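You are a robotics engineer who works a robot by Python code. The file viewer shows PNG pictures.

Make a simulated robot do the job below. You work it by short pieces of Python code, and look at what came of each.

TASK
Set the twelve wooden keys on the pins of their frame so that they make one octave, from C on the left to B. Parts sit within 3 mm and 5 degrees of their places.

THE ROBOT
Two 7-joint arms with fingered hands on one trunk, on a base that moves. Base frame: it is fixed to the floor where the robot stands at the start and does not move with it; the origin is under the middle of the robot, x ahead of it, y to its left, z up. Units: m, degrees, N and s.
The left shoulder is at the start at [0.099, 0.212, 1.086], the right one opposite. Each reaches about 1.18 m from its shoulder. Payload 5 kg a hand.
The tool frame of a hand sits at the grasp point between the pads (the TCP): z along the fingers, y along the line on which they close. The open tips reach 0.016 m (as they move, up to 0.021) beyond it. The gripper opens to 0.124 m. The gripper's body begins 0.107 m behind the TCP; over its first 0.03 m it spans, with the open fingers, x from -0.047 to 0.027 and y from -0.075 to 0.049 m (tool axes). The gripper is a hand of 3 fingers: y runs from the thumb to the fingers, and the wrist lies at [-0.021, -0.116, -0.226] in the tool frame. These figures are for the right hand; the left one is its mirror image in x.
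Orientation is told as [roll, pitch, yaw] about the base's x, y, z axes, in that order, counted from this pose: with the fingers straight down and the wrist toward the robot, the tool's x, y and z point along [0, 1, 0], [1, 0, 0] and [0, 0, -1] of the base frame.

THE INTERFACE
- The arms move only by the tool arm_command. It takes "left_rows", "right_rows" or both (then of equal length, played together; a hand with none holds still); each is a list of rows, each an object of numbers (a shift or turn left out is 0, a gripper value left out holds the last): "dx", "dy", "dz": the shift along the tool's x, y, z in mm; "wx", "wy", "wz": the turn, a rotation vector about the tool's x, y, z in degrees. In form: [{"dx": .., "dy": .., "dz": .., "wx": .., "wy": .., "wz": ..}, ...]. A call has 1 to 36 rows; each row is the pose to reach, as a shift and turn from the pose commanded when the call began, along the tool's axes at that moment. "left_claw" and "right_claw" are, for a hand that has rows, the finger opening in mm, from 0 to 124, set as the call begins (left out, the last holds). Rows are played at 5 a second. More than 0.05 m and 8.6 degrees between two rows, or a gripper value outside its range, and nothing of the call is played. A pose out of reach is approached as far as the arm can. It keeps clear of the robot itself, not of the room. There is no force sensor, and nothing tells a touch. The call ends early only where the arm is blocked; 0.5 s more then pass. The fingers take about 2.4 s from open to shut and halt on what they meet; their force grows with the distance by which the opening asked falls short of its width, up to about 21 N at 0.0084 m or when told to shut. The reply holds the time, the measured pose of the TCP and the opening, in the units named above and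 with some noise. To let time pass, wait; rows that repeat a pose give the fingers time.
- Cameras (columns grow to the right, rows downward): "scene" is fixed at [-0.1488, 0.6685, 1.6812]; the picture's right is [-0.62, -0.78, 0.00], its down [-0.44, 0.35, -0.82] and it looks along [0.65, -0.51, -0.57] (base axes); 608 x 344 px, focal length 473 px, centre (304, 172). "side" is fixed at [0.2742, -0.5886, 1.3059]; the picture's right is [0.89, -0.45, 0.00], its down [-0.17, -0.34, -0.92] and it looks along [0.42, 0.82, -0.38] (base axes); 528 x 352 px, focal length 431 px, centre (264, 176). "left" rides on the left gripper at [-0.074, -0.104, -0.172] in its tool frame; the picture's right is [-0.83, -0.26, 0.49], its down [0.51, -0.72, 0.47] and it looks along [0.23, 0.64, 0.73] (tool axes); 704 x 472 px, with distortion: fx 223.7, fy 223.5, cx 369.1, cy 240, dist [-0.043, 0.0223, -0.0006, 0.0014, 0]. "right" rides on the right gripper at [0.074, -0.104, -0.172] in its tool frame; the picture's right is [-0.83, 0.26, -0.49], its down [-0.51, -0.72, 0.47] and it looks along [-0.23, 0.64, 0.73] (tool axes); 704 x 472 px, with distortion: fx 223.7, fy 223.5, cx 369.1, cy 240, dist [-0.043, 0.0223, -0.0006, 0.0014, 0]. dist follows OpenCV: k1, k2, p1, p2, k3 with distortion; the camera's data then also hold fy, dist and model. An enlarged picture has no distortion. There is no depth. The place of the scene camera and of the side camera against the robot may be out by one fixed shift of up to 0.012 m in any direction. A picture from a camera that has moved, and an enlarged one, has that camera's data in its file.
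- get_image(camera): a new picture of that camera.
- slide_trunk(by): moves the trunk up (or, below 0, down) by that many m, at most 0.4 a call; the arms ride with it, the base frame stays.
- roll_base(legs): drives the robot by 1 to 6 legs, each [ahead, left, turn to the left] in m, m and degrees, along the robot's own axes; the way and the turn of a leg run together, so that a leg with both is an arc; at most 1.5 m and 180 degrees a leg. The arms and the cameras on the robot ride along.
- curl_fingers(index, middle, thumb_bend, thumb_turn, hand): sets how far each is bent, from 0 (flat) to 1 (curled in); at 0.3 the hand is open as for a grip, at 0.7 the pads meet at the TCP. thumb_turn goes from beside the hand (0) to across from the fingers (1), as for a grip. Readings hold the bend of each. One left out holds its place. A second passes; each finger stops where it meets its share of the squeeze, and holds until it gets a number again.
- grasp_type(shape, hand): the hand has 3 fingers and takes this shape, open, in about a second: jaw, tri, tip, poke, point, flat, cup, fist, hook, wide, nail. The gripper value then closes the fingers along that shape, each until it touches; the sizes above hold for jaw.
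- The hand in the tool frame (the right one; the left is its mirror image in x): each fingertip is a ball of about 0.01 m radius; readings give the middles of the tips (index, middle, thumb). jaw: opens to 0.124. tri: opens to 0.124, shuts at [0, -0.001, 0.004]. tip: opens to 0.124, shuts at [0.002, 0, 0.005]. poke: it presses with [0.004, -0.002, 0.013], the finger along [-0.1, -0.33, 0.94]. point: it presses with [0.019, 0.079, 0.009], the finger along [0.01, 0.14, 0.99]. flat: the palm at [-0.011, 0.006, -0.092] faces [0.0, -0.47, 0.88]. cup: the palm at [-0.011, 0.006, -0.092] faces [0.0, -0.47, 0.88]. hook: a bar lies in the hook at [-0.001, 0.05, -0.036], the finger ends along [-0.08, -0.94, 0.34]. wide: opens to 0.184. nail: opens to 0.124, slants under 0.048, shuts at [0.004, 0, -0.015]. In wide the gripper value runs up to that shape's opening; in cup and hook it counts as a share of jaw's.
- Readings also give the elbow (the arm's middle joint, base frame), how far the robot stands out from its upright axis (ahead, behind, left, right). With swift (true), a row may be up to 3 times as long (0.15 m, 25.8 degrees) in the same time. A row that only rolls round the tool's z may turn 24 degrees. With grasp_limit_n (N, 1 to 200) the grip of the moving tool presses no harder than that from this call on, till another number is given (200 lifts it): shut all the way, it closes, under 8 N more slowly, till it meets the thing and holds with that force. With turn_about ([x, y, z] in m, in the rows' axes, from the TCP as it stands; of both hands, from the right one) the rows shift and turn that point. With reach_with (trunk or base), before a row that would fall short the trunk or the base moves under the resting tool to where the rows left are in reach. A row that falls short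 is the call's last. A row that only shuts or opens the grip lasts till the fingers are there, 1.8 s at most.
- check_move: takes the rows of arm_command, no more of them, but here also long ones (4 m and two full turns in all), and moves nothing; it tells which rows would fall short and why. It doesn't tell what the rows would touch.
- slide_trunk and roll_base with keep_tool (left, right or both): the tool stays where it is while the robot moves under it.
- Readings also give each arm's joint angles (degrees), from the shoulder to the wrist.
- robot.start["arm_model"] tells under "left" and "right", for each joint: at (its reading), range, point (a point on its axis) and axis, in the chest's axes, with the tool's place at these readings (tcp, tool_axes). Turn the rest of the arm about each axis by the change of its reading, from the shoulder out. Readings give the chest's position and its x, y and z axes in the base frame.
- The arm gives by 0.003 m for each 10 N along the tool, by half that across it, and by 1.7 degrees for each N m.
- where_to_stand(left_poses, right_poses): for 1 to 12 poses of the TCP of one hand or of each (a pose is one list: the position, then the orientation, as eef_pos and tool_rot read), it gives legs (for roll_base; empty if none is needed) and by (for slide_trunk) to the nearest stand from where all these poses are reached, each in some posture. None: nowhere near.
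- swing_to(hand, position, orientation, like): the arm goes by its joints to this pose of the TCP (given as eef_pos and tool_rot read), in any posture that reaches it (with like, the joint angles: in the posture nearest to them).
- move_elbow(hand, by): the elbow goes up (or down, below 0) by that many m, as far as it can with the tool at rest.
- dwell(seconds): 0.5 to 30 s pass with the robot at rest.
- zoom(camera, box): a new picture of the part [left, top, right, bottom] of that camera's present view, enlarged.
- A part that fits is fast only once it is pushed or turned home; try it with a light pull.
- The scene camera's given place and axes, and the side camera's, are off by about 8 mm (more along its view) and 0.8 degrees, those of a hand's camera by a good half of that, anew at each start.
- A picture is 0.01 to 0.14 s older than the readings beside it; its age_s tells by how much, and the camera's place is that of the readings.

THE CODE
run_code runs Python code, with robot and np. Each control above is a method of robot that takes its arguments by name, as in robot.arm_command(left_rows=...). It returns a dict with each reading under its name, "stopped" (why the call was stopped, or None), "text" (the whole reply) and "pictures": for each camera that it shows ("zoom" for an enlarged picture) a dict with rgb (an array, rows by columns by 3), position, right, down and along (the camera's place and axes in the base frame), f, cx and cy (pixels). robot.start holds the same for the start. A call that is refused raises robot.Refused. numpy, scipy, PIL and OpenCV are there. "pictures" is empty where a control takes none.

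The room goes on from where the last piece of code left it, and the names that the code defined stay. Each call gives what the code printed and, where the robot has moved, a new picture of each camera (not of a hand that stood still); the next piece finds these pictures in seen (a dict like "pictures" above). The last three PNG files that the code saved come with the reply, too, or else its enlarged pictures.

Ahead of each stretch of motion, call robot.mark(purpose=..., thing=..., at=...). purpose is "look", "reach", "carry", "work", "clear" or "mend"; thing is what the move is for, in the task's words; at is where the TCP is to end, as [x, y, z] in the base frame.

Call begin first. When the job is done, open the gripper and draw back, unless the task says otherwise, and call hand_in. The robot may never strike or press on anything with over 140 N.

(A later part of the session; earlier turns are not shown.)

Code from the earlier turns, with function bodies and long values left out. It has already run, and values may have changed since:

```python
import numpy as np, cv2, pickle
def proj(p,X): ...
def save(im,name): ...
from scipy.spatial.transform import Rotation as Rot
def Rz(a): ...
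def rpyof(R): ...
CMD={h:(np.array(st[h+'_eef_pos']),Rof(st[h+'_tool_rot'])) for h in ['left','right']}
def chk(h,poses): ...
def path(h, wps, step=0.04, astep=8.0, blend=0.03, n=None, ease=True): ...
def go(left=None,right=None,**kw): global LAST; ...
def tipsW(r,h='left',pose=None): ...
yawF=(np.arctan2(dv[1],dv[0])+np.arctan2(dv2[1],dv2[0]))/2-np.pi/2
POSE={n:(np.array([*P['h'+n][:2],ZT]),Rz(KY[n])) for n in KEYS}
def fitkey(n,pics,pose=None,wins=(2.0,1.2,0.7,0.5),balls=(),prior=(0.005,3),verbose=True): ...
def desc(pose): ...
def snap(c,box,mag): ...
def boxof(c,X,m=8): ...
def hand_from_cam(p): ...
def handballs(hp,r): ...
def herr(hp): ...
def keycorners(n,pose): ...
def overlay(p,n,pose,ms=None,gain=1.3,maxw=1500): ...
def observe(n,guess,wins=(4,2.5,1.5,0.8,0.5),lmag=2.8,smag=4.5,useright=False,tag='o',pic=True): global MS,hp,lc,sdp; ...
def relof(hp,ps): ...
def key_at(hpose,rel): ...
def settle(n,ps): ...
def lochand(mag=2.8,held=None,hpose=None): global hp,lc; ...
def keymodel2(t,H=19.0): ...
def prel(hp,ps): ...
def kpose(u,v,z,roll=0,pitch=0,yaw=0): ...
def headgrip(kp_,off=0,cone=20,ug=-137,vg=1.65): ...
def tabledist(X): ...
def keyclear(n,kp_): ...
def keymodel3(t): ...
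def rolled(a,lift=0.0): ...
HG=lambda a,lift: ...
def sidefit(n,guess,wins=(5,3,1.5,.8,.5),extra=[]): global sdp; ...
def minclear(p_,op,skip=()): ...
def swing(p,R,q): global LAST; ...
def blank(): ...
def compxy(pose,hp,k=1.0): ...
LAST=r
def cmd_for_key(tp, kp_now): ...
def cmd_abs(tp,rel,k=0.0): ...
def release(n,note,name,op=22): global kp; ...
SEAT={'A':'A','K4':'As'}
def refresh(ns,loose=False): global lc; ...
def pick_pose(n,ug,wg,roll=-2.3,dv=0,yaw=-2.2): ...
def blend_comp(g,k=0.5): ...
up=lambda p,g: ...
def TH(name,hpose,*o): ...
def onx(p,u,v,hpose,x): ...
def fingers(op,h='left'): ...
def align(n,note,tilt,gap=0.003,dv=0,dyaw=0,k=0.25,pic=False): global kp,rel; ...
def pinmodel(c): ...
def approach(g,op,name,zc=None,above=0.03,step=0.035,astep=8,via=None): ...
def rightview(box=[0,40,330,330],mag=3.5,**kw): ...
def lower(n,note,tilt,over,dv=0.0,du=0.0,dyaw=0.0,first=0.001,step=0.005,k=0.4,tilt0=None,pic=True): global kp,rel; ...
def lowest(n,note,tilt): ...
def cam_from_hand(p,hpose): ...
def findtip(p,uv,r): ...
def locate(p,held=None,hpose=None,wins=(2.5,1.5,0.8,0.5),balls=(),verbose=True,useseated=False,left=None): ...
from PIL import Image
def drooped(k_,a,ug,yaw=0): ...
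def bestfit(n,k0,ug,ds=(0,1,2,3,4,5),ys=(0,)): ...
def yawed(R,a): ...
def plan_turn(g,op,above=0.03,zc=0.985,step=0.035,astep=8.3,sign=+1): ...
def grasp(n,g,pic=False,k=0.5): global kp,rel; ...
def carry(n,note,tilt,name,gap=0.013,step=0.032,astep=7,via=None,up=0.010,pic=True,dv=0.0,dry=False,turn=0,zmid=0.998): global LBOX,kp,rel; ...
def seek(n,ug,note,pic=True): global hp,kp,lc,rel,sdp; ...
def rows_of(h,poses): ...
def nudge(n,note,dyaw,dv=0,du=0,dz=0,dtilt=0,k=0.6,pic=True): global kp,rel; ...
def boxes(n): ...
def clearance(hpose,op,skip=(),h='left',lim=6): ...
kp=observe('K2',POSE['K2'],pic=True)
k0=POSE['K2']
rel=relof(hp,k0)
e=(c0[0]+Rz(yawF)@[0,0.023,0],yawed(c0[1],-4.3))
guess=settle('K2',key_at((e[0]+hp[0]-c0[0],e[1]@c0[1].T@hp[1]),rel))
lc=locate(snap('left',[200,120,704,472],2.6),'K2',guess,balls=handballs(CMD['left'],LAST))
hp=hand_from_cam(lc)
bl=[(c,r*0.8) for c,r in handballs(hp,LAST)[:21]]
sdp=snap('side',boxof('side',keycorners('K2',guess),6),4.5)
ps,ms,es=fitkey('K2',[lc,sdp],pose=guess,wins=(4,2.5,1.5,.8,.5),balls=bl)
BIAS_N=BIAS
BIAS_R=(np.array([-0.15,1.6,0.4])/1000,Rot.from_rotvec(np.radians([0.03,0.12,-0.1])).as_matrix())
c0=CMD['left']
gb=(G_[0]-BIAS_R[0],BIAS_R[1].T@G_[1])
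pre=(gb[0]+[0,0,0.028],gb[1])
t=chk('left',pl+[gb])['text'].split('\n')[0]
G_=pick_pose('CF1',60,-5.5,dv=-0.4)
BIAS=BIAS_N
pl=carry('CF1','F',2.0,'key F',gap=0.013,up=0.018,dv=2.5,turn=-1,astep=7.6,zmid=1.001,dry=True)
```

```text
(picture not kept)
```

```python
carry('CF1','F',1.8,'key F',gap=0.012,up=0.018,dv=2.0,turn=-1,astep=7.6,zmid=1.000)
```

```text
27 [('mat', 10.0), ('CF2', 13.8), ('CF2', 42.0), ('frame', 42.7), ('pins', 43.3), ('pins', 34.2), ('pins', 29.1), ('pins', 28.5), ('pins', 31.9), ('pins', 34.1), ('pins', 34.2), ('pins', 33.4), ('K3', 30.0), ('K3', 28.0), ('K3', 27.8), ('K3', 27.4), ('K3', 27.0), ('K4', 26.5), ('K4', 25.9), ('K4', 25.1), ('K3', 24.6), ('K3', 23.6), ('K3', 23.2), ('K1', 23.5), ('K1', 23.0), ('K1', 14.6), ('K1', 5.9)]
drooped [('mat', -1.4), ('CF2', 7.7), ('CF2', 32.4), ('frame', 32.3), ('frame', 35.2), ('K1', 29.4), ('K1', 21.9), ('pins', 24.2), ('pins', 27.7), ('pins', 29.3), ('pins', 27.8), ('pins', 24.7), ('pins', 23.9), ('K4', 20.2), ('K4', 20.1), ('K4', 19.7), ('K4', 19.2), ('K4', 18.4), ('K4', 17.4), ('K4', 16.1), ('K4', 15.9), ('K4', 15.4), ('K3', 14.9), ('K1', 15.4), ('K1', 14.6), ('K1', 6.7), ('K1', 3.5)]
every row is in reach
t 154.6 stop None | pos [0.7467, 0.1061, 0.9802] rot [1.5, -2.4, -96.0] w 0.0051
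  err mm [ 0.4 -0.2  1.3] deg [-0.04  0.    0.05] elbow [0.4451, 0.5199, 1.2451] q [125.7, 44.2, -100.3, 90.9, 127.6, -59.9, -61.1]
  tips [[-7.7, 11.2, 5.3], [14.6, 10.0, 4.1], [0.3, -16.0, 3.8]] chest [0.0597, 0.0002, 1.2201] base [0.0037, 0.0035, 0.2]
0 0 643 hole uvz [ -0.74 -68.35 978.26] roll 0.01 pitch -2.48 yaw -0.10
1 0 643 hole uvz [ -0.74 -68.35 978.27] roll 0.02 pitch -2.48 yaw -0.10
2 0 643 hole uvz [ -0.74 -68.35 978.26] roll 0.01 pitch -2.48 yaw -0.10
3 0 279 hole uvz [ -1.32 -70.45 975.34] roll 1.59 pitch -3.82 yaw 0.76
4 0 271 hole uvz [ -1.34 -70.72 975.02] roll 1.94 pitch -3.99 yaw 0.86
locate n 1708 tips 16 med 0.18 moved mm [-0.41 -0.02  0.21] deg [ 0.02 -0.09  0.03]
hand-cmd mm [-1.01 -0.05  0.41] deg [0.07 0.03 0.04]
CF1 n/med px [(344, 0.21), (416, 0.15)]
  KEY hole uvz [ -0.74 -68.36 978.25] roll -0.01 pitch -2.47 yaw -0.11
  in hand [-59.02  -1.28  -0.49] [ 2.35 -1.11  2.47]
  tips in key [[50.6, -14.9, -6.2], [73.0, -14.7, -5.4], [59.8, 11.9, -5.9]]
  hole bottom-pin [ 0.1   2.32 12.5 ] hole top-pin [-0.72  2.32 31.48] front slot-pin [ 0.21  2.56 27.79] over seat 40.85
at 155 s; pictures: scene, left, side, o_l.png, o_s.png
```

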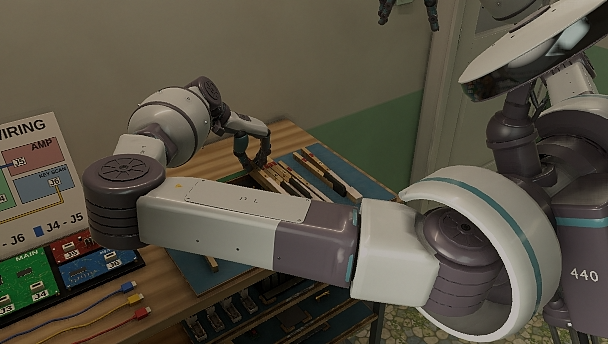

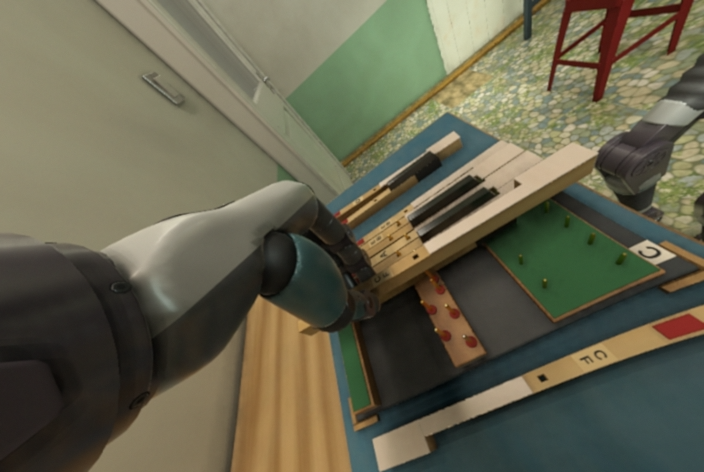

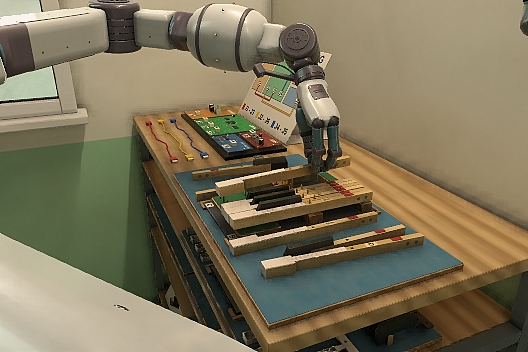

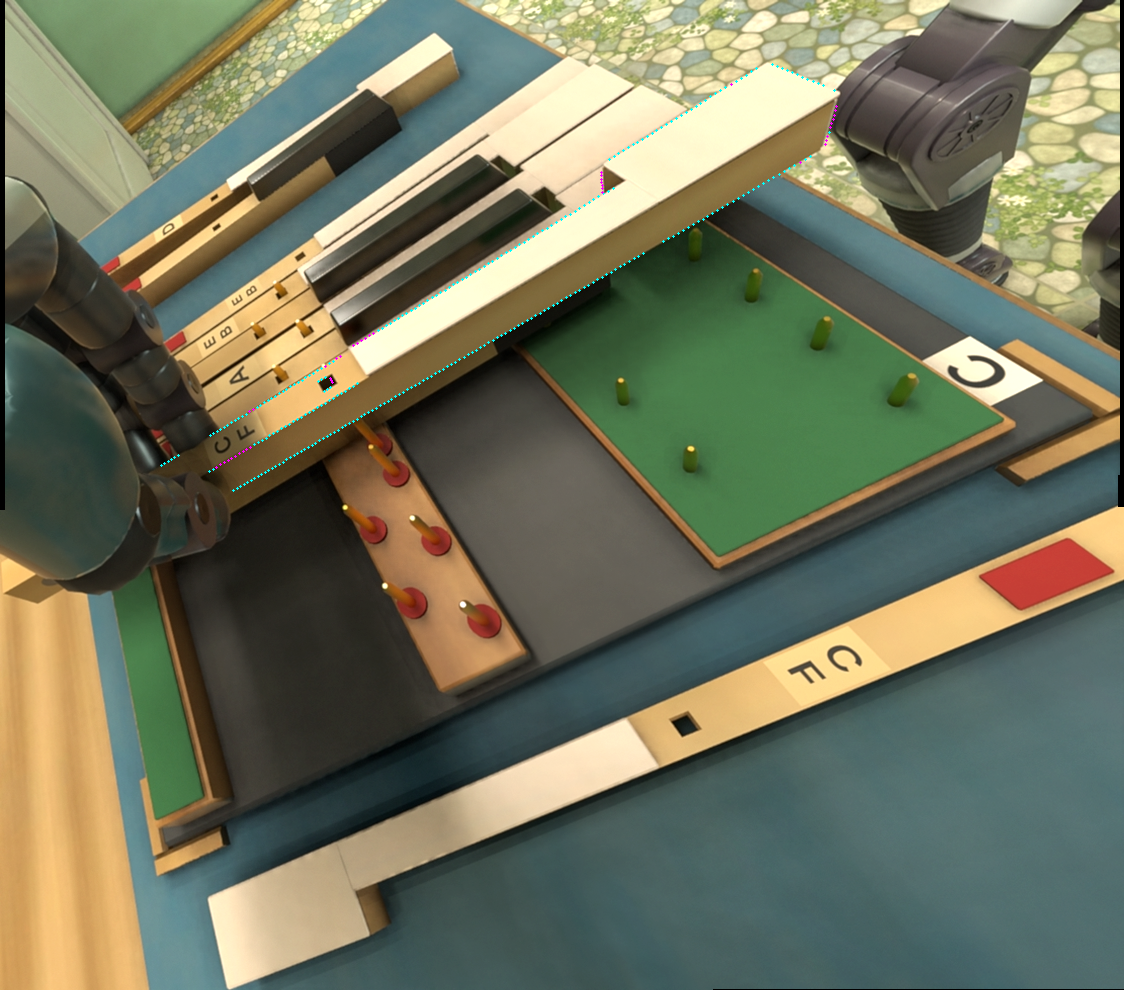

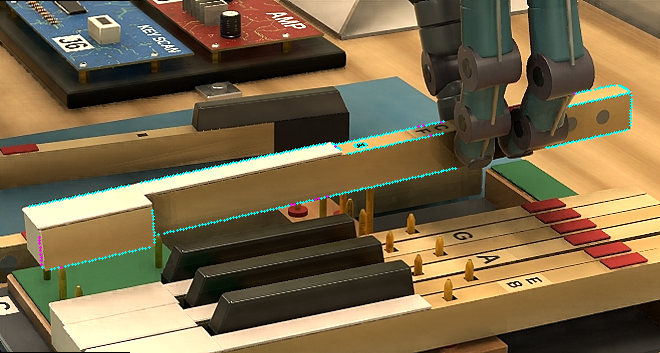

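```python
align('CF1','F',3.3,dv=0.2,dyaw=-0.05,k=0.25,pic=True); ov=lowest('CF1','F',5.0)
o=overlay(lc,'CF1',kp,MS[0]); o=np.array(o); c=proj(lc,kp[0][None])[0].astype(int)
save(np.array(Image.fromarray(o[c[1]-60:c[1]+60,c[0]-80:c[0]+80]).resize((800,600),Image.BICUBIC)),'h.png')
```

```text
t 155.8 stop None | pos [0.7444, 0.1046, 0.9709] rot [2.0, -2.2, -96.0] w 0.0051
  err mm [-0.8  0.5  0.3] deg [ 0.18  0.25 -0.07] elbow [0.4416, 0.52, 1.2404] q [125.0, 44.4, -100.3, 91.6, 126.4, -58.8, -61.1]
  tips [[-7.7, 11.2, 5.3], [14.6, 10.0, 4.1], [0.3, -16.0, 3.8]] chest [0.0594, -0.0001, 1.22] base [0.0037, 0.0035, 0.2]
locate n 1651 tips 15 med 0.19 moved mm [-0.25 -0.    0.13] deg [ 0.01 -0.06  0.01]
hand-cmd mm [-0.77  0.18  0.49] deg [ 0.24  0.05 -0.08]
CF1 n/med px [(340, 0.14), (358, 0.09)]
  KEY hole uvz [ -2.27 -71.03 968.29] roll 0.34 pitch -3.18 yaw -0.09
  in hand [-59.83  -0.67   0.5 ] [ 2.56 -1.08  2.48]
  tips in key [[51.5, -14.4, -5.1], [73.8, -14.1, -4.4], [60.7, 12.5, -5.0]]
  hole bottom-pin [-1.21 -0.24  2.55] hole top-pin [-2.26 -0.35 21.52] front slot-pin [-1.01 -0.03 16.19] over seat 30.89
lowest 14.0 front pin engaged 4.9
at 156 s; pictures: scene, left, side, o_l.png, o_s.png, h.png
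```

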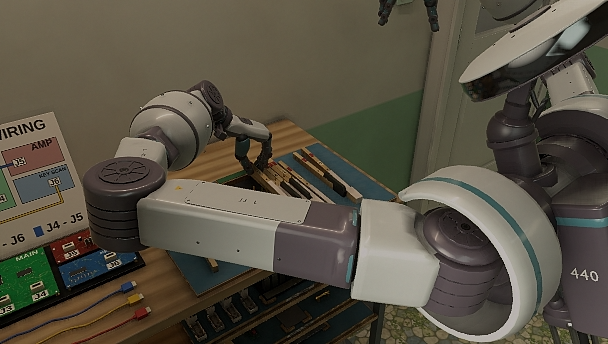

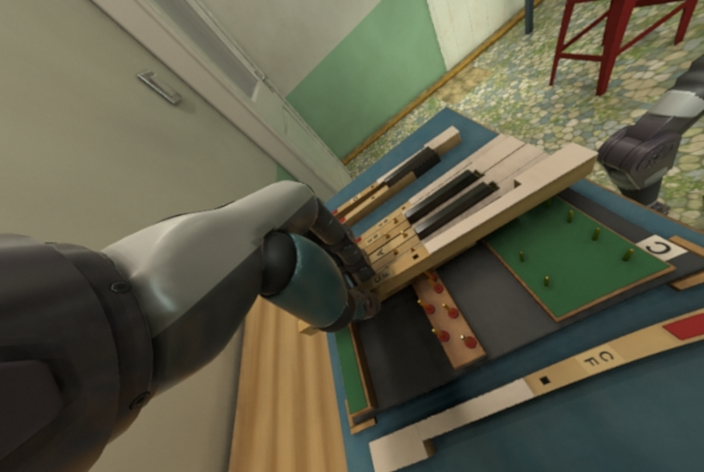

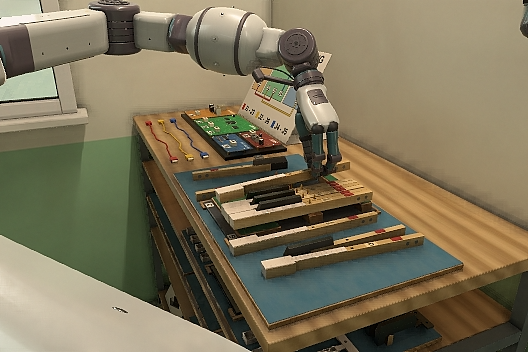

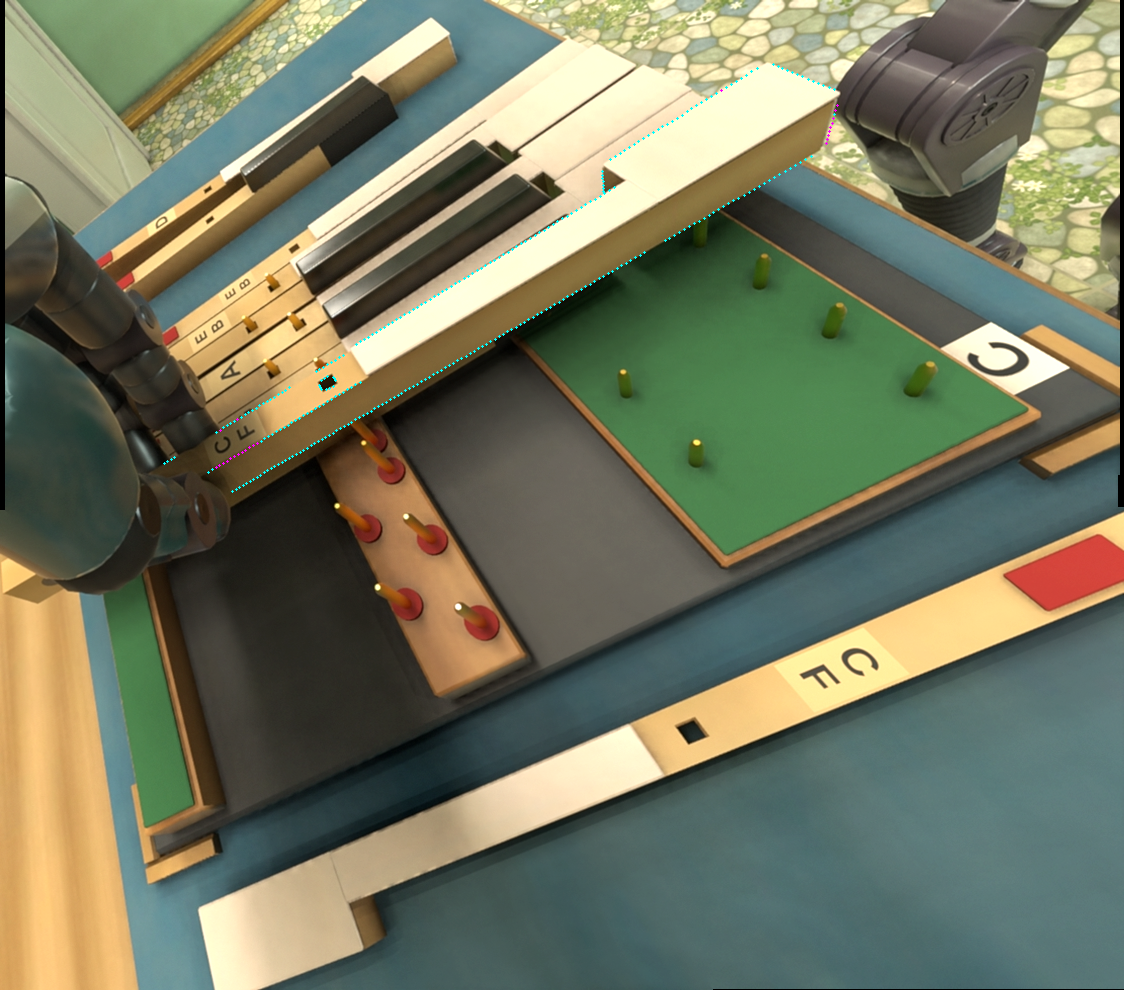

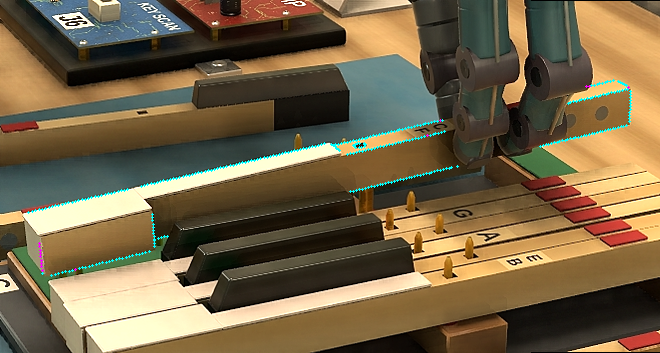

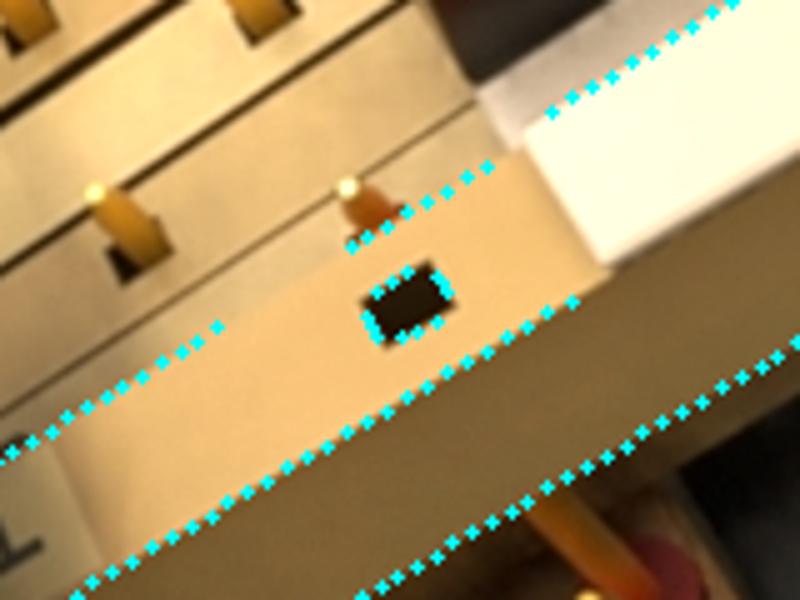

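```python
lower('CF1','F',4.9,ov+0.1,dv=0.15,du=0.2,dyaw=-0.03,tilt0=3.2,k=0.5,first=0.0004)
```

```text
t 157.4 stop None | pos [0.7447, 0.1046, 0.9562] rot [3.6, -2.7, -96.0] w 0.0051
  err mm [-1.4  0.   0.3] deg [-0.1   0.36 -0.04] elbow [0.4407, 0.5266, 1.2299] q [123.4, 45.0, -99.9, 92.3, 125.2, -56.8, -62.1]
  tips [[-7.7, 11.2, 5.3], [14.6, 10.0, 4.1], [0.3, -16.0, 3.8]] chest [0.0594, -0.0002, 1.22] base [0.0037, 0.0035, 0.2]
locate n 1529 tips 16 med 0.16 moved mm [ 0.21  0.21 -0.19] deg [-0.07  0.05 -0.03]
hand-cmd mm [-0.37  0.12  0.05] deg [-0.05  0.27 -0.12]
CF1 n/med px [(341, 0.22), (274, 0.1)]
  KEY hole uvz [ -0.91 -70.64 951.6 ] roll 0.36 pitch -4.65 yaw -0.04
  in hand [-59.86  -0.61   0.46] [ 3.16 -1.09  2.49]
  tips in key [[51.5, -14.4, -5.0], [73.8, -14.1, -4.3], [60.7, 12.5, -5.2]]
  hole bottom-pin [  0.65   0.16 -14.11] hole top-pin [-0.9   0.04  4.83] front slot-pin [ 1.08  0.25 -3.89] over seat 14.2
  finger clearance {'G': [0.5, 3.7, 24.1], 'K1': [-0.0, 1.3, 12.6]}
at 157 s; pictures: scene, left, side, o_l.png, o_s.png
```

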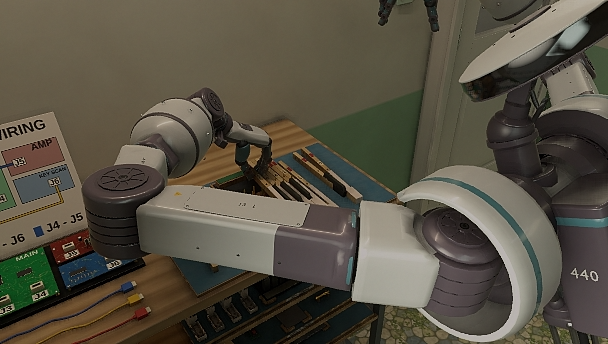

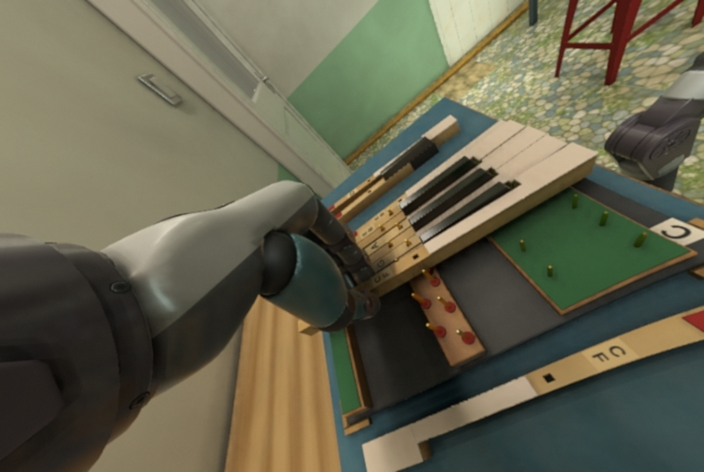

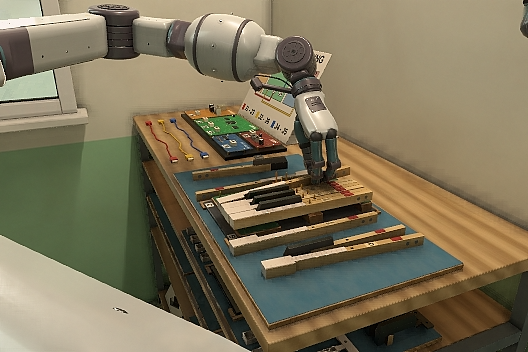

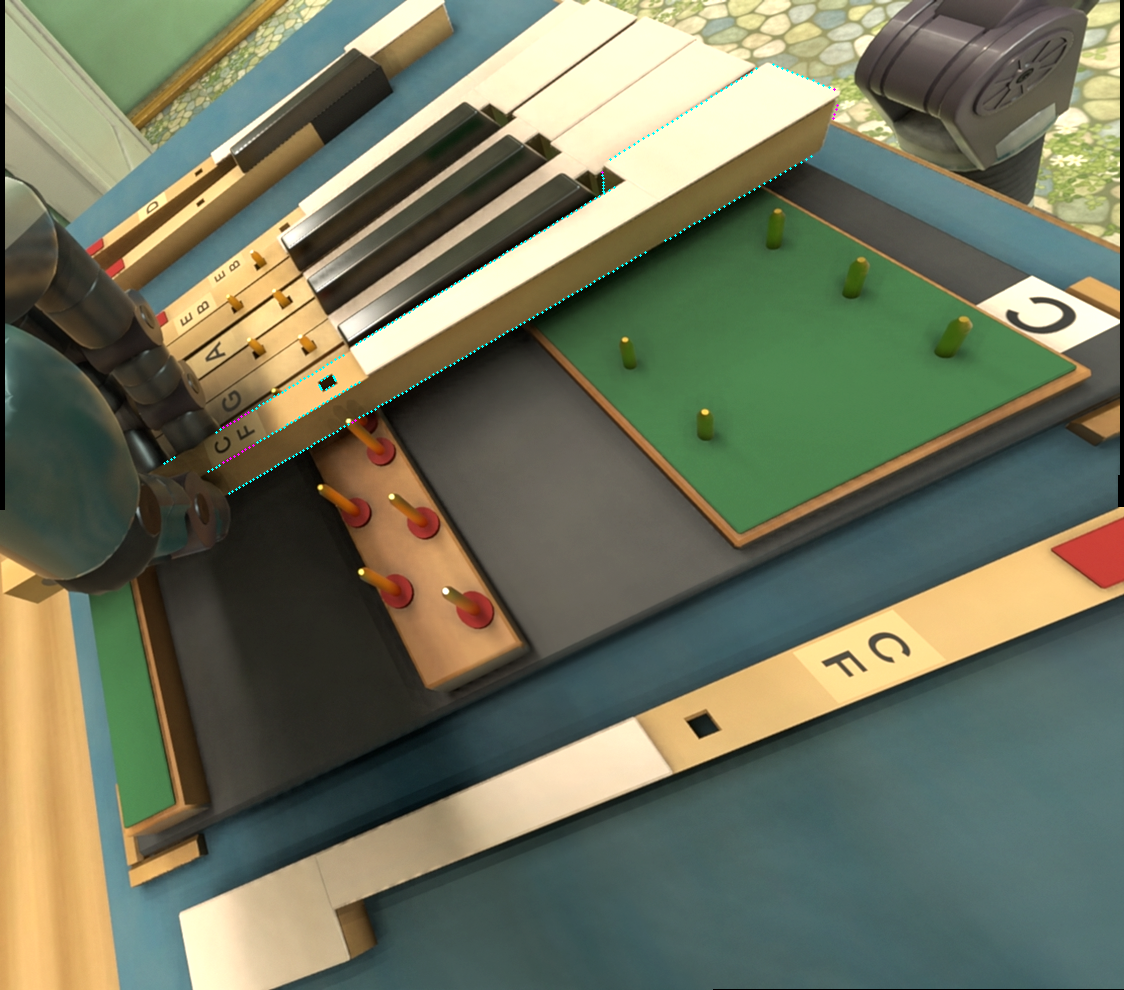

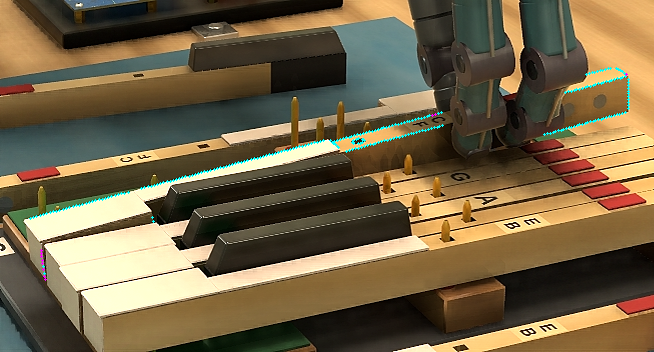

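```python
release('CF1','F','key F'); SEAT['CF1']='F'; refresh(['K1','G','EB2','K5','D'])
for ug in (52,60,70):
    print(ug,clearance(pick_pose('EB2',ug,-5.5),22,skip=['EB2']))
```

```text
t 158.8 stop None | pos [0.745, 0.1048, 0.9562] rot [4.0, -2.4, -96.0] w 0.0221
  err mm [-1.1  0.2  0.3] deg [ 0.16 -0.07 -0.02] elbow [0.4436, 0.5217, 1.2315] q [123.6, 44.9, -100.1, 92.5, 124.7, -56.7, -61.8]
  tips [[-8.5, 20.7, 5.1], [16.3, 20.7, 5.1], [-0.4, -23.1, 4.4]] chest [0.0594, -0.0001, 1.22] base [0.0037, 0.0035, 0.2]
locate n 1499 tips 17 med 0.16 moved mm [-0.31 -0.08  0.1 ] deg [ 0.03 -0.07  0.02]
hand-cmd mm [-0.16  0.32  0.05] deg [ 0.34 -0.04 -0.12]
CF1 n/med px [(358, 0.11), (169, 0.46)]
  KEY hole uvz [  0.29 -71.29 937.55] roll 1.26 pitch 0.10 yaw 0.03
  in hand [-59.78  -0.28  14.3 ] [3.66 3.93 2.8 ]
  tips in key [[49.4, -22.6, 14.1], [74.2, -23.7, 15.9], [59.6, 20.7, 12.7]]
  hole bottom-pin [  0.27  -0.2  -28.22] hole top-pin [ 0.31 -0.61 -9.22] front slot-pin [ 0.28 -0.26 -7.08] over seat 0.15
K1 hole uvz [ 18.76 -84.41 937.6 ] roll -0.58 pitch -0.11 yaw -0.15 [(158, 0.29), (137, 0.05)]
G hole uvz [  0.64 -97.89 937.72] roll -0.45 pitch -0.09 yaw 0.05 [(261, 0.38), (209, 0.44)]
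EB2 hole uvz [ -14.65 -192.89  909.86] roll 0.14 pitch -0.03 yaw -0.03 [(560, 0.08), (156, 0.03)]
K5 hole uvz [  18.07 -256.31  909.83] roll -0.42 pitch -0.01 yaw -0.33 [(262, 0.07), (258, 0.18)]
D hole uvz [  10.29 -282.55  909.81] roll -0.41 pitch 0.00 yaw -4.99 [(570, 0.07), (242, 0.18)]
52 {'EB1': [47.6, 48.6, -12.5], 'K4': [61.3, 62.2, -1.5], 'frame': [37.7, 38.9, -2.3], 'mat': [0.9, 0.5, 0.2]}
60 {'EB1': [47.6, 48.6, -12.5], 'K4': [61.3, 62.1, -1.6], 'frame': [37.7, 38.9, -2.3], 'mat': [0.9, 0.5, 0.2]}
70 {'EB1': [47.6, 48.6, -12.6], 'K4': [61.2, 62.1, -1.7], 'frame': [37.7, 38.9, -2.3], 'mat': [0.9, 0.5, 0.2]}
at 159 s; pictures: scene, left, side, o_l.png, o_s.png
```

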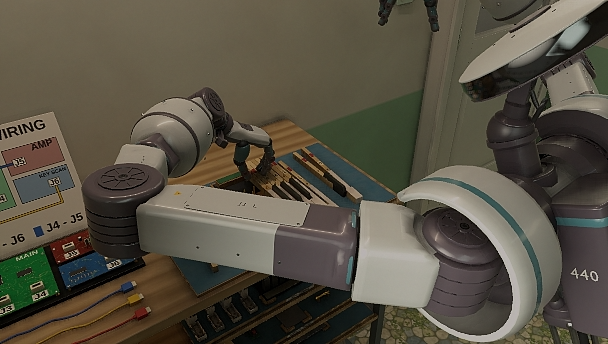

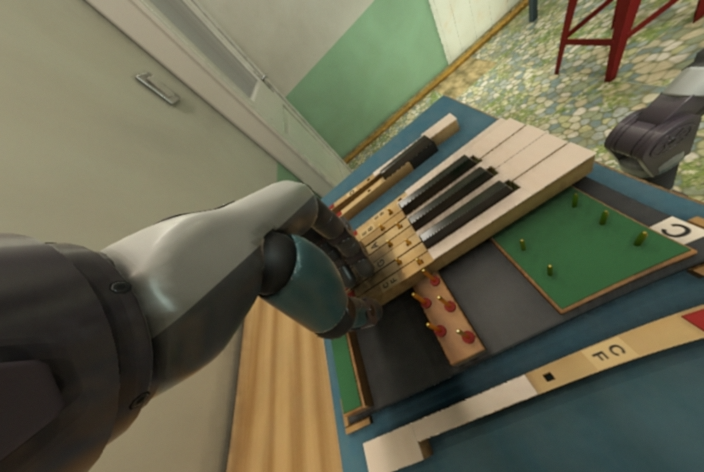

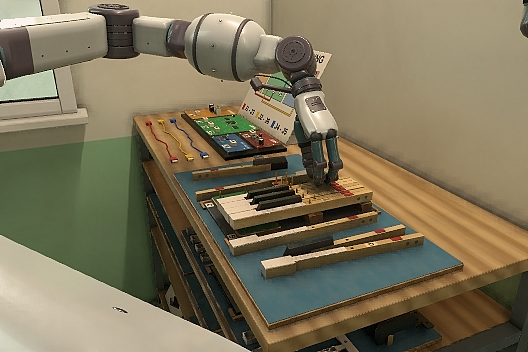

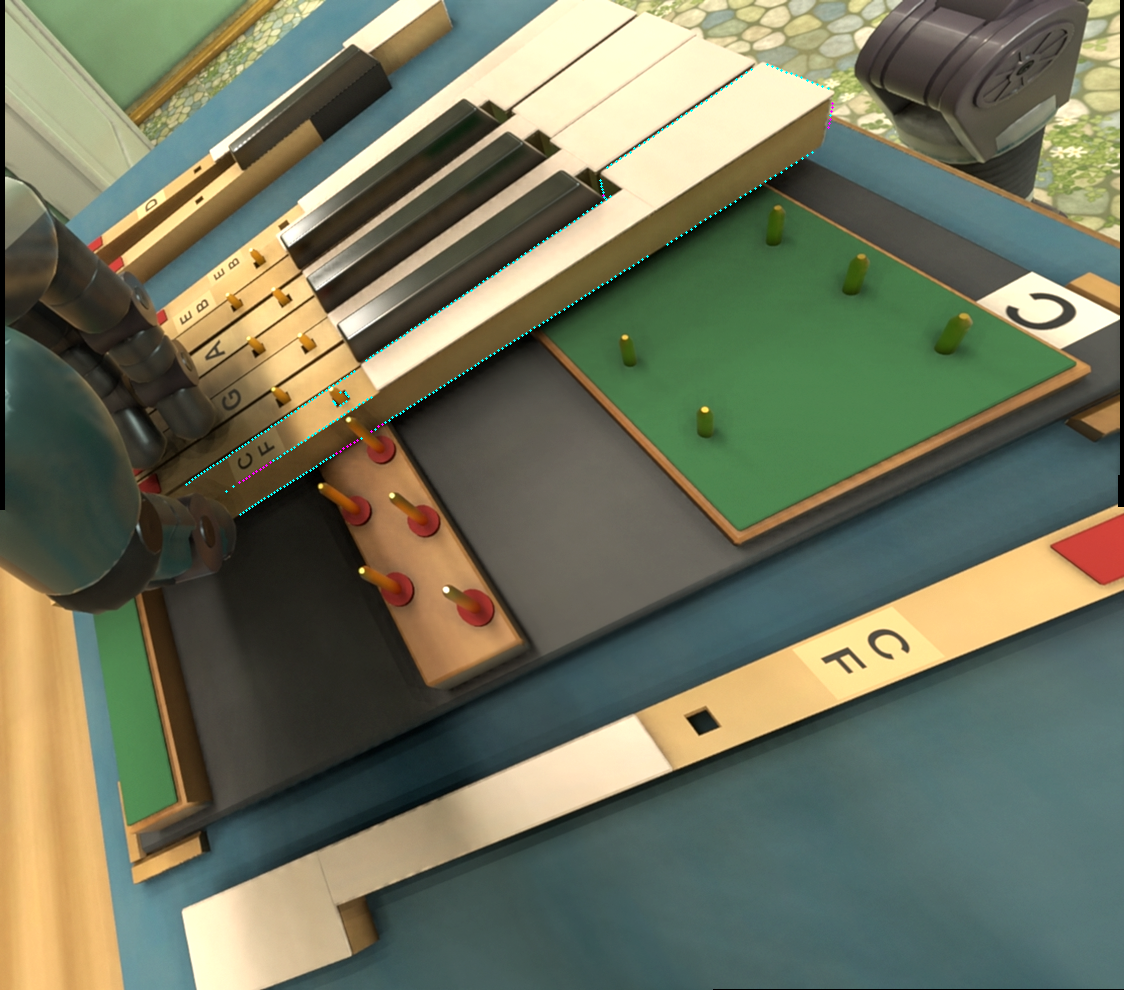

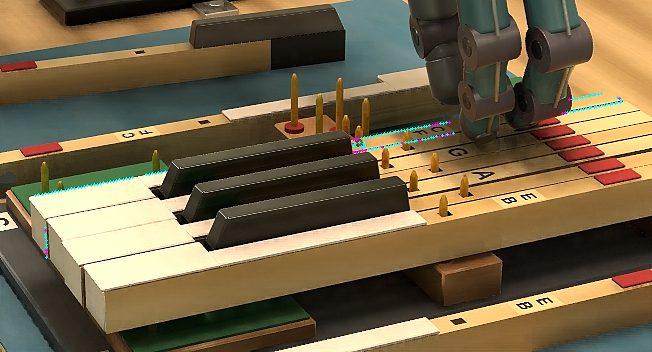

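```python
def leanpose(n,ug,roll,dv,op,yaw=-2.2,zmin=0.5):
    g=pick_pose(n,ug,-5.4,roll=roll,dv=dv,yaw=yaw); C,rad,k=fingers(op); X=C@g[1].T+g[0]
    dz=0.8909+zmin/1000-(X[:,2]-rad).min(); return g[0]+[0,0,dz],g[1]
def tipsk(n,g,op):
    C,rad,k=fingers(op); X=np.array([C[k==j][0] for j in range(3)])@g[1].T+g[0]; return ((X-POSE[n][0])@POSE[n][1]*1000).round(1)
for op in (17,20):
  for roll in (-2.3,3,8,13,16,19):
    best=None
    for dv in np.arange(4,-18,-0.5):
        g=leanpose('EB2',58,roll,dv,op); cl=clearance(g,op,skip=['EB2'],lim=99); cl.pop('mat')
        m=min(min(v) for v in cl.values())
        if m>=1.5 and best is None: best=[dv,dv,g]
        elif m>=1.5: best[1]=dv
    if best: print(op,roll,'dv range',best[:2],tipsk('EB2',best[2],op)[:,1:].tolist(),clearance(best[2],op,lim=5))
    else: print(op,roll,None)
```

```text
17 -2.3 None
17 3 dv range [np.float64(-9.5), np.float64(-11.5)] [[-27.9, -5.4], [-29.0, -5.1], [7.8, -2.3]] {'EB1': [54.4, 55.4, 1.6], 'EB2': [11.7, 12.8, -9.0], 'K5': [10.8, 3.5, 54.8], 'mat': [0.5, 0.5, 4.0]}
17 8 dv range [np.float64(-6.0), np.float64(-10.5)] [[-24.2, -5.1], [-25.3, -4.9], [11.1, 1.1]] {'EB1': [50.7, 51.7, 1.8], 'EB2': [8.0, 9.1, -5.6], 'mat': [0.5, 0.9, 7.8]}
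17 13 dv range [np.float64(-3.0), np.float64(-9.0)] [[-20.8, -5.0], [-22.0, -4.8], [13.8, 4.3]] {'EB1': [47.4, 48.5, 1.5], 'EB2': [4.6, 5.8, -1.9], 'mat': [0.5, 1.2, 11.5]}
17 16 dv range [np.float64(-1.5), np.float64(-7.5)] [[-19.0, -5.0], [-20.2, -4.8], [15.0, 6.1]] {'EB1': [45.7, 46.7, 1.8], 'EB2': [2.8, 4.0, 0.1], 'mat': [0.5, 1.4, 13.6]}
17 19 dv range [np.float64(1.0), np.float64(-6.5)] [[-16.2, -5.0], [-17.4, -4.8], [17.2, 7.9]] {'EB1': [42.9, 44.0, 1.7], 'EB2': [-0.0, 1.2, 2.9], 'mat': [0.5, 1.6, 15.8]}
20 -2.3 None
20 3 None
20 8 dv range [np.float64(-7.0), np.float64(-9.0)] [[-26.7, -5.2], [-27.8, -4.9], [11.6, 1.5]] {'EB1': [53.1, 54.2, 1.9], 'EB2': [10.4, 11.6, -5.0], 'K5': [10.7, 3.8, 58.6], 'mat': [0.5, 0.8, 8.2]}
20 13 dv range [np.float64(-4.5), np.float64(-8.0)] [[-23.8, -5.0], [-25.0, -4.8], [13.7, 4.9]] {'EB1': [50.3, 51.3, 1.9], 'EB2': [7.6, 8.7, -1.6], 'K5': [11.8, 4.2, 61.0], 'mat': [0.5, 1.2, 12.2]}
20 16 dv range [np.float64(-2.0), np.float64(-6.5)] [[-21.0, -5.0], [-22.2, -4.8], [16.0, 6.9]] {'EB1': [47.6, 48.6, 1.5], 'EB2': [4.8, 6.0, 1.4], 'mat': [0.5, 1.4, 14.6]}
20 19 dv range [np.float64(0.5), np.float64(-5.5)] [[-18.1, -5.0], [-19.3, -4.8], [18.1, 8.8]] {'EB1': [44.8, 45.9, 1.6], 'EB2': [1.9, 3.1, 4.2], 'mat': [0.5, 1.6, 16.9]}
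at 159 s; pictures: none, as the robot has not moved
```

```python
def clr(g,op,skip): 
    cl=clearance(g,op,skip=skip,lim=99); return cl
def solve_dv(n,ug,roll,op,other,marg):
    for dv in np.arange(4,-22,-0.1):
        g=leanpose(n,ug,roll,dv,op); cl=clr(g,op,[n])
        if min(min(cl[o]) for o in other)>=marg: return dv,g
for roll in (19,16,13,10,7,4,2,0.5,-1,-2.3):
    dv,g=solve_dv('EB2',58,roll,17,['EB1','frame'],1.6); print(roll,round(dv,1),tipsk('EB2',g,17)[:,1:].tolist(),{k:min(v) for k,v in clearance(g,17,lim=8).items()})
g0=leanpose('EB2',58,19,-1.0,21,zmin=1.0); print(tipsk('EB2',g0,21).tolist(),clearance(g0,21,lim=8)); print(rpyof(g0[1]),g0[0])
c0=CMD['left']; pre=(g0[0]+[0,0,0.022],g0[1])
pl=path('left',[(np.array([*c0[0][:2],0.980]),c0[1]),(np.array([*g0[0][:2],0.972]),g0[1]),pre],step=0.032,astep=7,blend=0.03)
print(len(pl),[minclear(p_,21) for p_ in pl]); print(chk('left',pl+[g0])['text'].split('\n')[0]); blank()
```

```text
19 1.1 [[-16.1, -5.0], [-17.3, -4.8], [17.3, 7.9]] {'EB1': 1.6, 'EB2': -0.1, 'K5': 6.5, 'frame': 7.8, 'mat': 0.5}
16 -1.3 [[-18.8, -5.0], [-20.0, -4.8], [15.2, 6.1]] {'EB1': 1.6, 'EB2': 0.3, 'K5': 6.7, 'frame': 6.8, 'mat': 0.5}
13 -3.1 [[-20.9, -5.0], [-22.1, -4.8], [13.7, 4.3]] {'EB1': 1.6, 'EB2': -2.0, 'K5': 6.3, 'frame': 6.6, 'mat': 0.5}
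10 -4.6 [[-22.6, -5.1], [-23.8, -4.8], [12.4, 2.4]] {'EB1': 1.6, 'EB2': -4.0, 'K5': 6.1, 'frame': 7.3, 'mat': 0.5}
7 -6.7 [[-24.9, -5.2], [-26.1, -4.9], [10.4, 0.4]] {'EB1': 1.6, 'EB2': -6.4, 'K5': 5.6, 'mat': 0.5}
4 -8.9 [[-27.3, -5.3], [-28.4, -5.0], [8.4, -1.6]] {'EB1': 1.6, 'EB2': -8.5, 'K5': 3.9, 'mat': 0.5}
2 -10.6 [[-29.0, -5.4], [-30.2, -5.1], [6.7, -2.9]] {'EB1': 1.6, 'EB2': -10.1, 'K5': 2.7, 'mat': 0.5}
0.5 -12.4 [[-30.8, -5.3], [-32.0, -5.0], [4.9, -3.8]] {'EB1': 1.6, 'EB2': -11.9, 'K5': 1.4, 'mat': 0.5}
-1 -13.9 [[-32.4, -5.3], [-33.5, -5.0], [3.4, -4.8]] {'EB1': 1.6, 'EB2': -13.4, 'K5': 0.4, 'mat': 0.5}
-2.3 -15.0 [[-33.5, -5.2], [-34.6, -4.9], [2.3, -5.4]] {'EB1': 1.6, 'EB2': -14.5, 'K5': -0.1, 'mat': 0.5}
[[48.7, -20.1, -4.5], [72.7, -21.3, -4.3], [57.5, 17.1, 9.7]] {'EB1': [46.6, 47.7, 2.8], 'EB2': [3.9, 5.1, 4.0], 'K5': [12.4, 5.2, 64.8], 'mat': [1.0, 2.1, 17.7]}
[  0.      19.     -95.5574] [ 0.7232 -0.017   0.9165]
8 [('G', 10.3), ('K3', 22.8), ('K4', 19.6), ('EB1', 16.2), ('EB1', 26.1), ('EB1', 20.9), ('EB1', 9.3), ('EB1', 7.4)]
every row is in reach
at 159 s; pictures: scene, side, x.png
```

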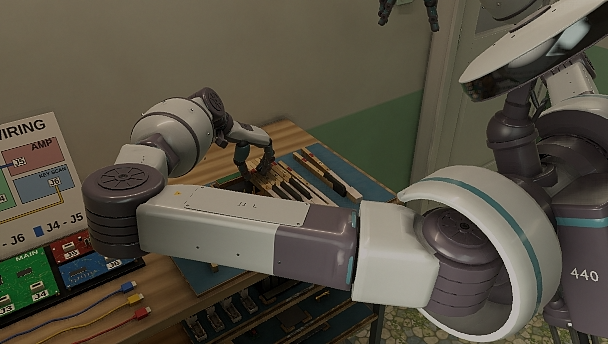

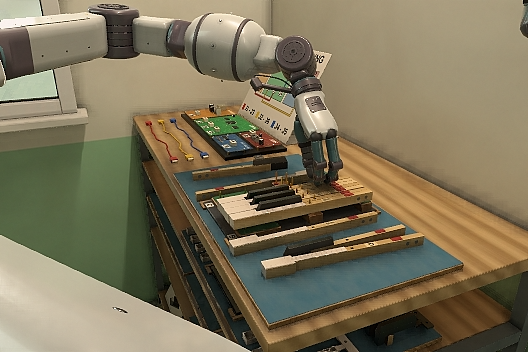

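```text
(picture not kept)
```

```python
g0=leanpose('EB2',56,17,-1.7,20,zmin=0.7); print(tipsk('EB2',g0,20).tolist(),clearance(g0,20,lim=8))
c0=CMD['left']; pre=(g0[0]+[0,0,0.022],g0[1])
pl=path('left',[(np.array([*c0[0][:2],0.980]),c0[1]),(np.array([*g0[0][:2],0.972]),g0[1]),pre],step=0.030,astep=6,blend=0.03)
print(len(pl),[minclear(p_,20) for p_ in pl])
robot.mark(purpose='reach',thing='key E',at=g0[0].round(4).tolist())
go(left=pl,left_claw=19); lochand(); save(lc['rgb'],'l.png')
print('tips in key',((tipsW(LAST,pose=hp)-POSE['EB2'][0])@POSE['EB2'][1]*1000).round(1).tolist())
sdp=snap('side',[290,150,400,270],5); save(sdp['rgb'],'s.png')
```

```text
[[46.7, -20.6, -4.8], [70.7, -21.8, -4.6], [55.5, 16.2, 7.8]] {'EB1': [47.1, 48.2, 2.0], 'EB2': [4.3, 5.5, 2.0], 'K5': [12.6, 5.4, 63.6], 'frame': [37.4, 38.6, 7.9], 'mat': [0.7, 1.6, 15.5]}
8 [('G', 10.3), ('K3', 22.8), ('K4', 19.9), ('EB1', 16.7), ('EB1', 25.0), ('EB1', 19.9), ('EB1', 10.3), ('EB1', 7.5)]
t 160.9 stop None | pos [0.7208, -0.019, 0.937] rot [0.0, 16.8, -95.5] w 0.0208
  err mm [-0.3 -1.5 -0.4] deg [-0.2   0.02  0.06] elbow [0.5155, 0.3854, 1.2962] q [132.2, 25.5, -110.6, 91.2, 114.4, -58.6, -38.4]
  tips [[-7.9, 18.6, 4.6], [14.6, 19.4, 5.3], [0.3, -19.8, 3.2]] chest [0.061, 0.0007, 1.2192] base [0.0037, 0.0035, 0.2]
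locate n 1060 tips 9 med 0.15 moved mm [ 0.05  0.02 -0.04] deg [ 0.    0.02 -0.01]
hand-cmd mm [ 0.18 -0.75  0.11] deg [-0.02  0.05  0.06]
tips in key [[47.6, -21.3, 17.8], [70.1, -22.7, 16.9], [57.2, 14.7, 30.4]]
at 161 s; pictures: scene, left, side, l.png, s.png
```

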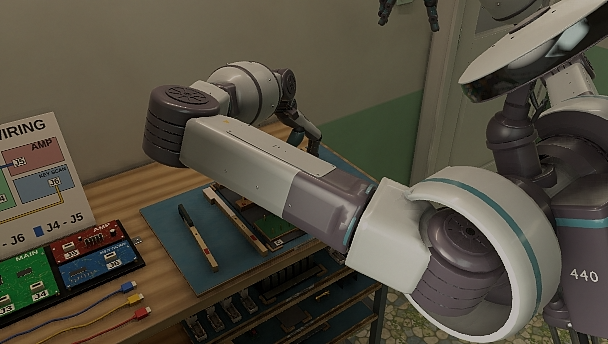

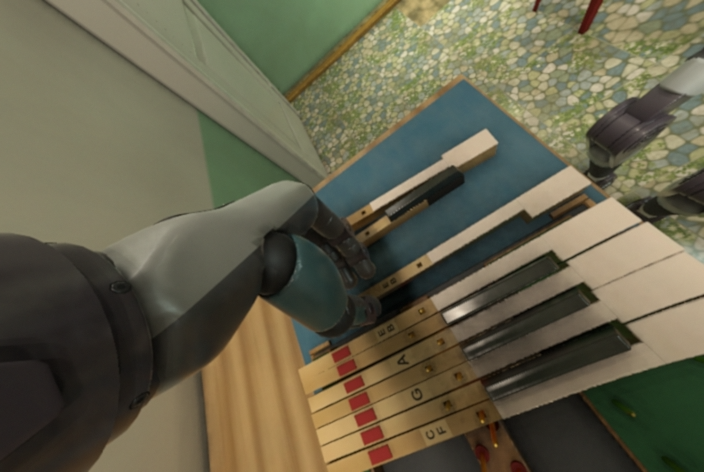

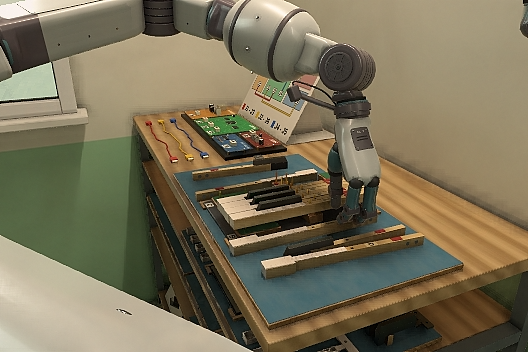

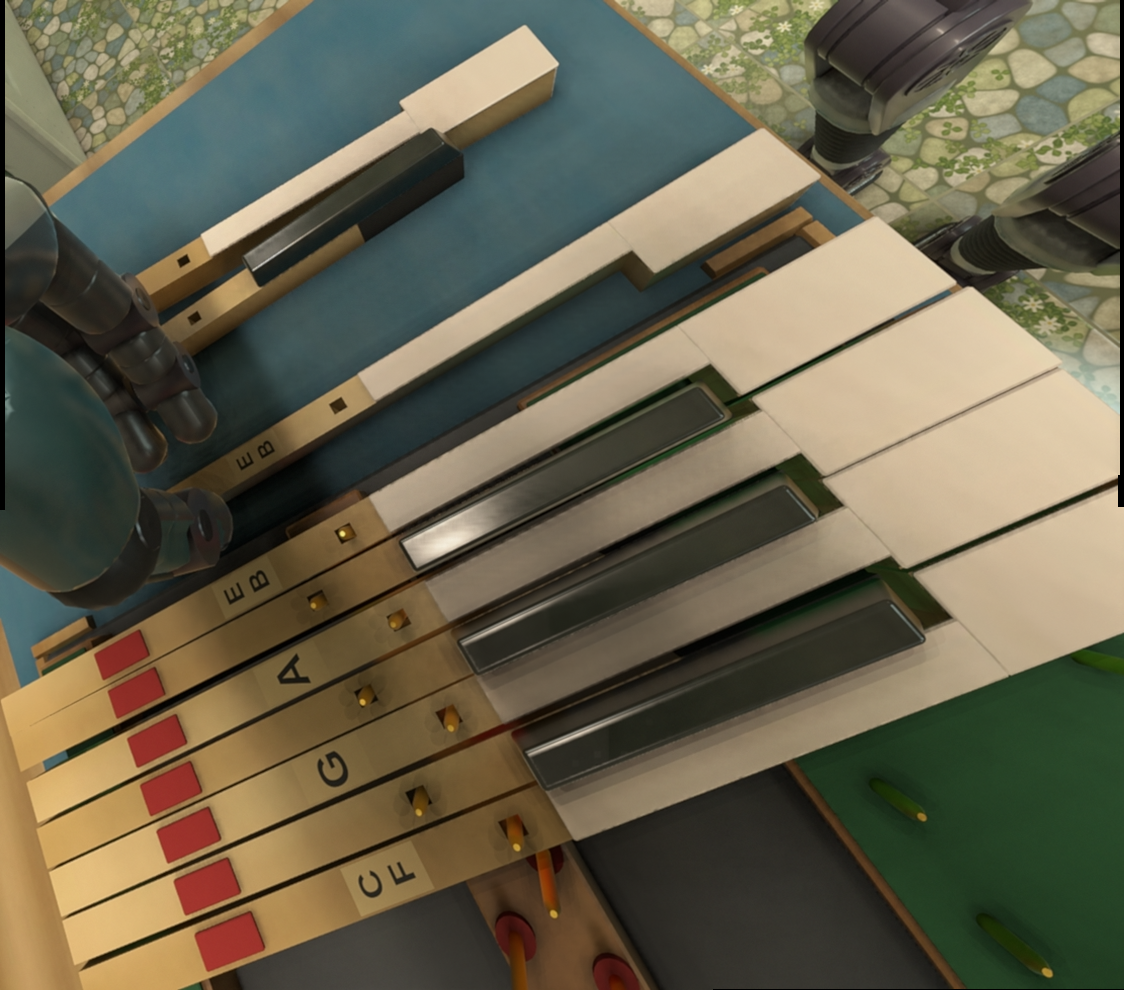

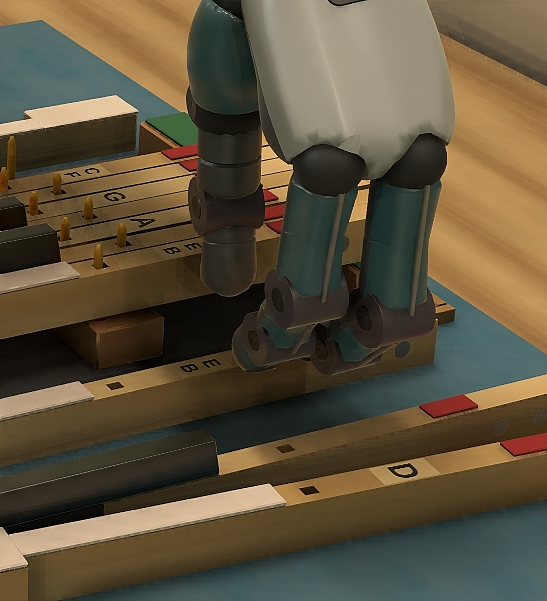

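```python
gc=blend_comp(g0,0.6); go(left=path('left',[gc],step=0.010)); go(left=[gc],left_claw=8)
kp=observe('EB2',POSE['EB2'],pic=True); rel=relof(hp,kp); print(clearance(hp,12,skip=['EB2'],lim=8))
```

```text
t 162.0 stop None | pos [0.7203, -0.0176, 0.9158] rot [-0.1, 16.8, -95.5] w 0.0208
  err mm [-0.7 -0.5  0.4] deg [-0.16  0.12  0.09] elbow [0.5175, 0.3851, 1.2776] q [130.5, 25.5, -110.9, 91.2, 112.9, -57.5, -38.3]
  tips [[-7.9, 18.6, 4.6], [14.6, 19.4, 5.3], [0.3, -19.8, 3.2]] chest [0.0612, 0.0009, 1.2192] base [0.0037, 0.0035, 0.2]
t 163.3 stop None | pos [0.721, -0.0184, 0.9176] rot [0.0, 16.8, -95.5] w 0.0116
  err mm [ 0.  -1.3  2.2] deg [-0.17  0.03  0.06] elbow [0.519, 0.3862, 1.284] q [130.6, 25.5, -110.9, 91.2, 112.9, -57.6, -38.3]
  tips [[-7.4, 12.2, 4.3], [16.0, 11.7, 3.6], [-0.2, -13.7, 2.1]] chest [0.0609, 0.0009, 1.2192] base [0.0037, 0.0035, 0.2]
locate n 605 tips 8 med 0.13 moved mm [-0.18  0.08  0.08] deg [-0.03 -0.05 -0.  ]
hand-cmd mm [-0.59 -0.55  1.05] deg [-0.   -0.02  0.05]
EB2 n/med px [(300, 0.22), (350, 0.06)]
  KEY hole uvz [ -14.67 -192.72  910.15] roll -1.36 pitch 0.05 yaw -0.15
  in hand [-55.34  -0.79   6.77] [-18.31   0.67   1.92]
  tips in key [[47.4, -14.8, -1.7], [70.8, -15.4, -0.9], [55.5, 8.8, 8.5]]
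{'EB1': [43.1, 44.2, 4.9], 'mat': [2.9, 4.0, 15.1]}
at 163 s; pictures: scene, left, side, o_l.png, o_s.png
```

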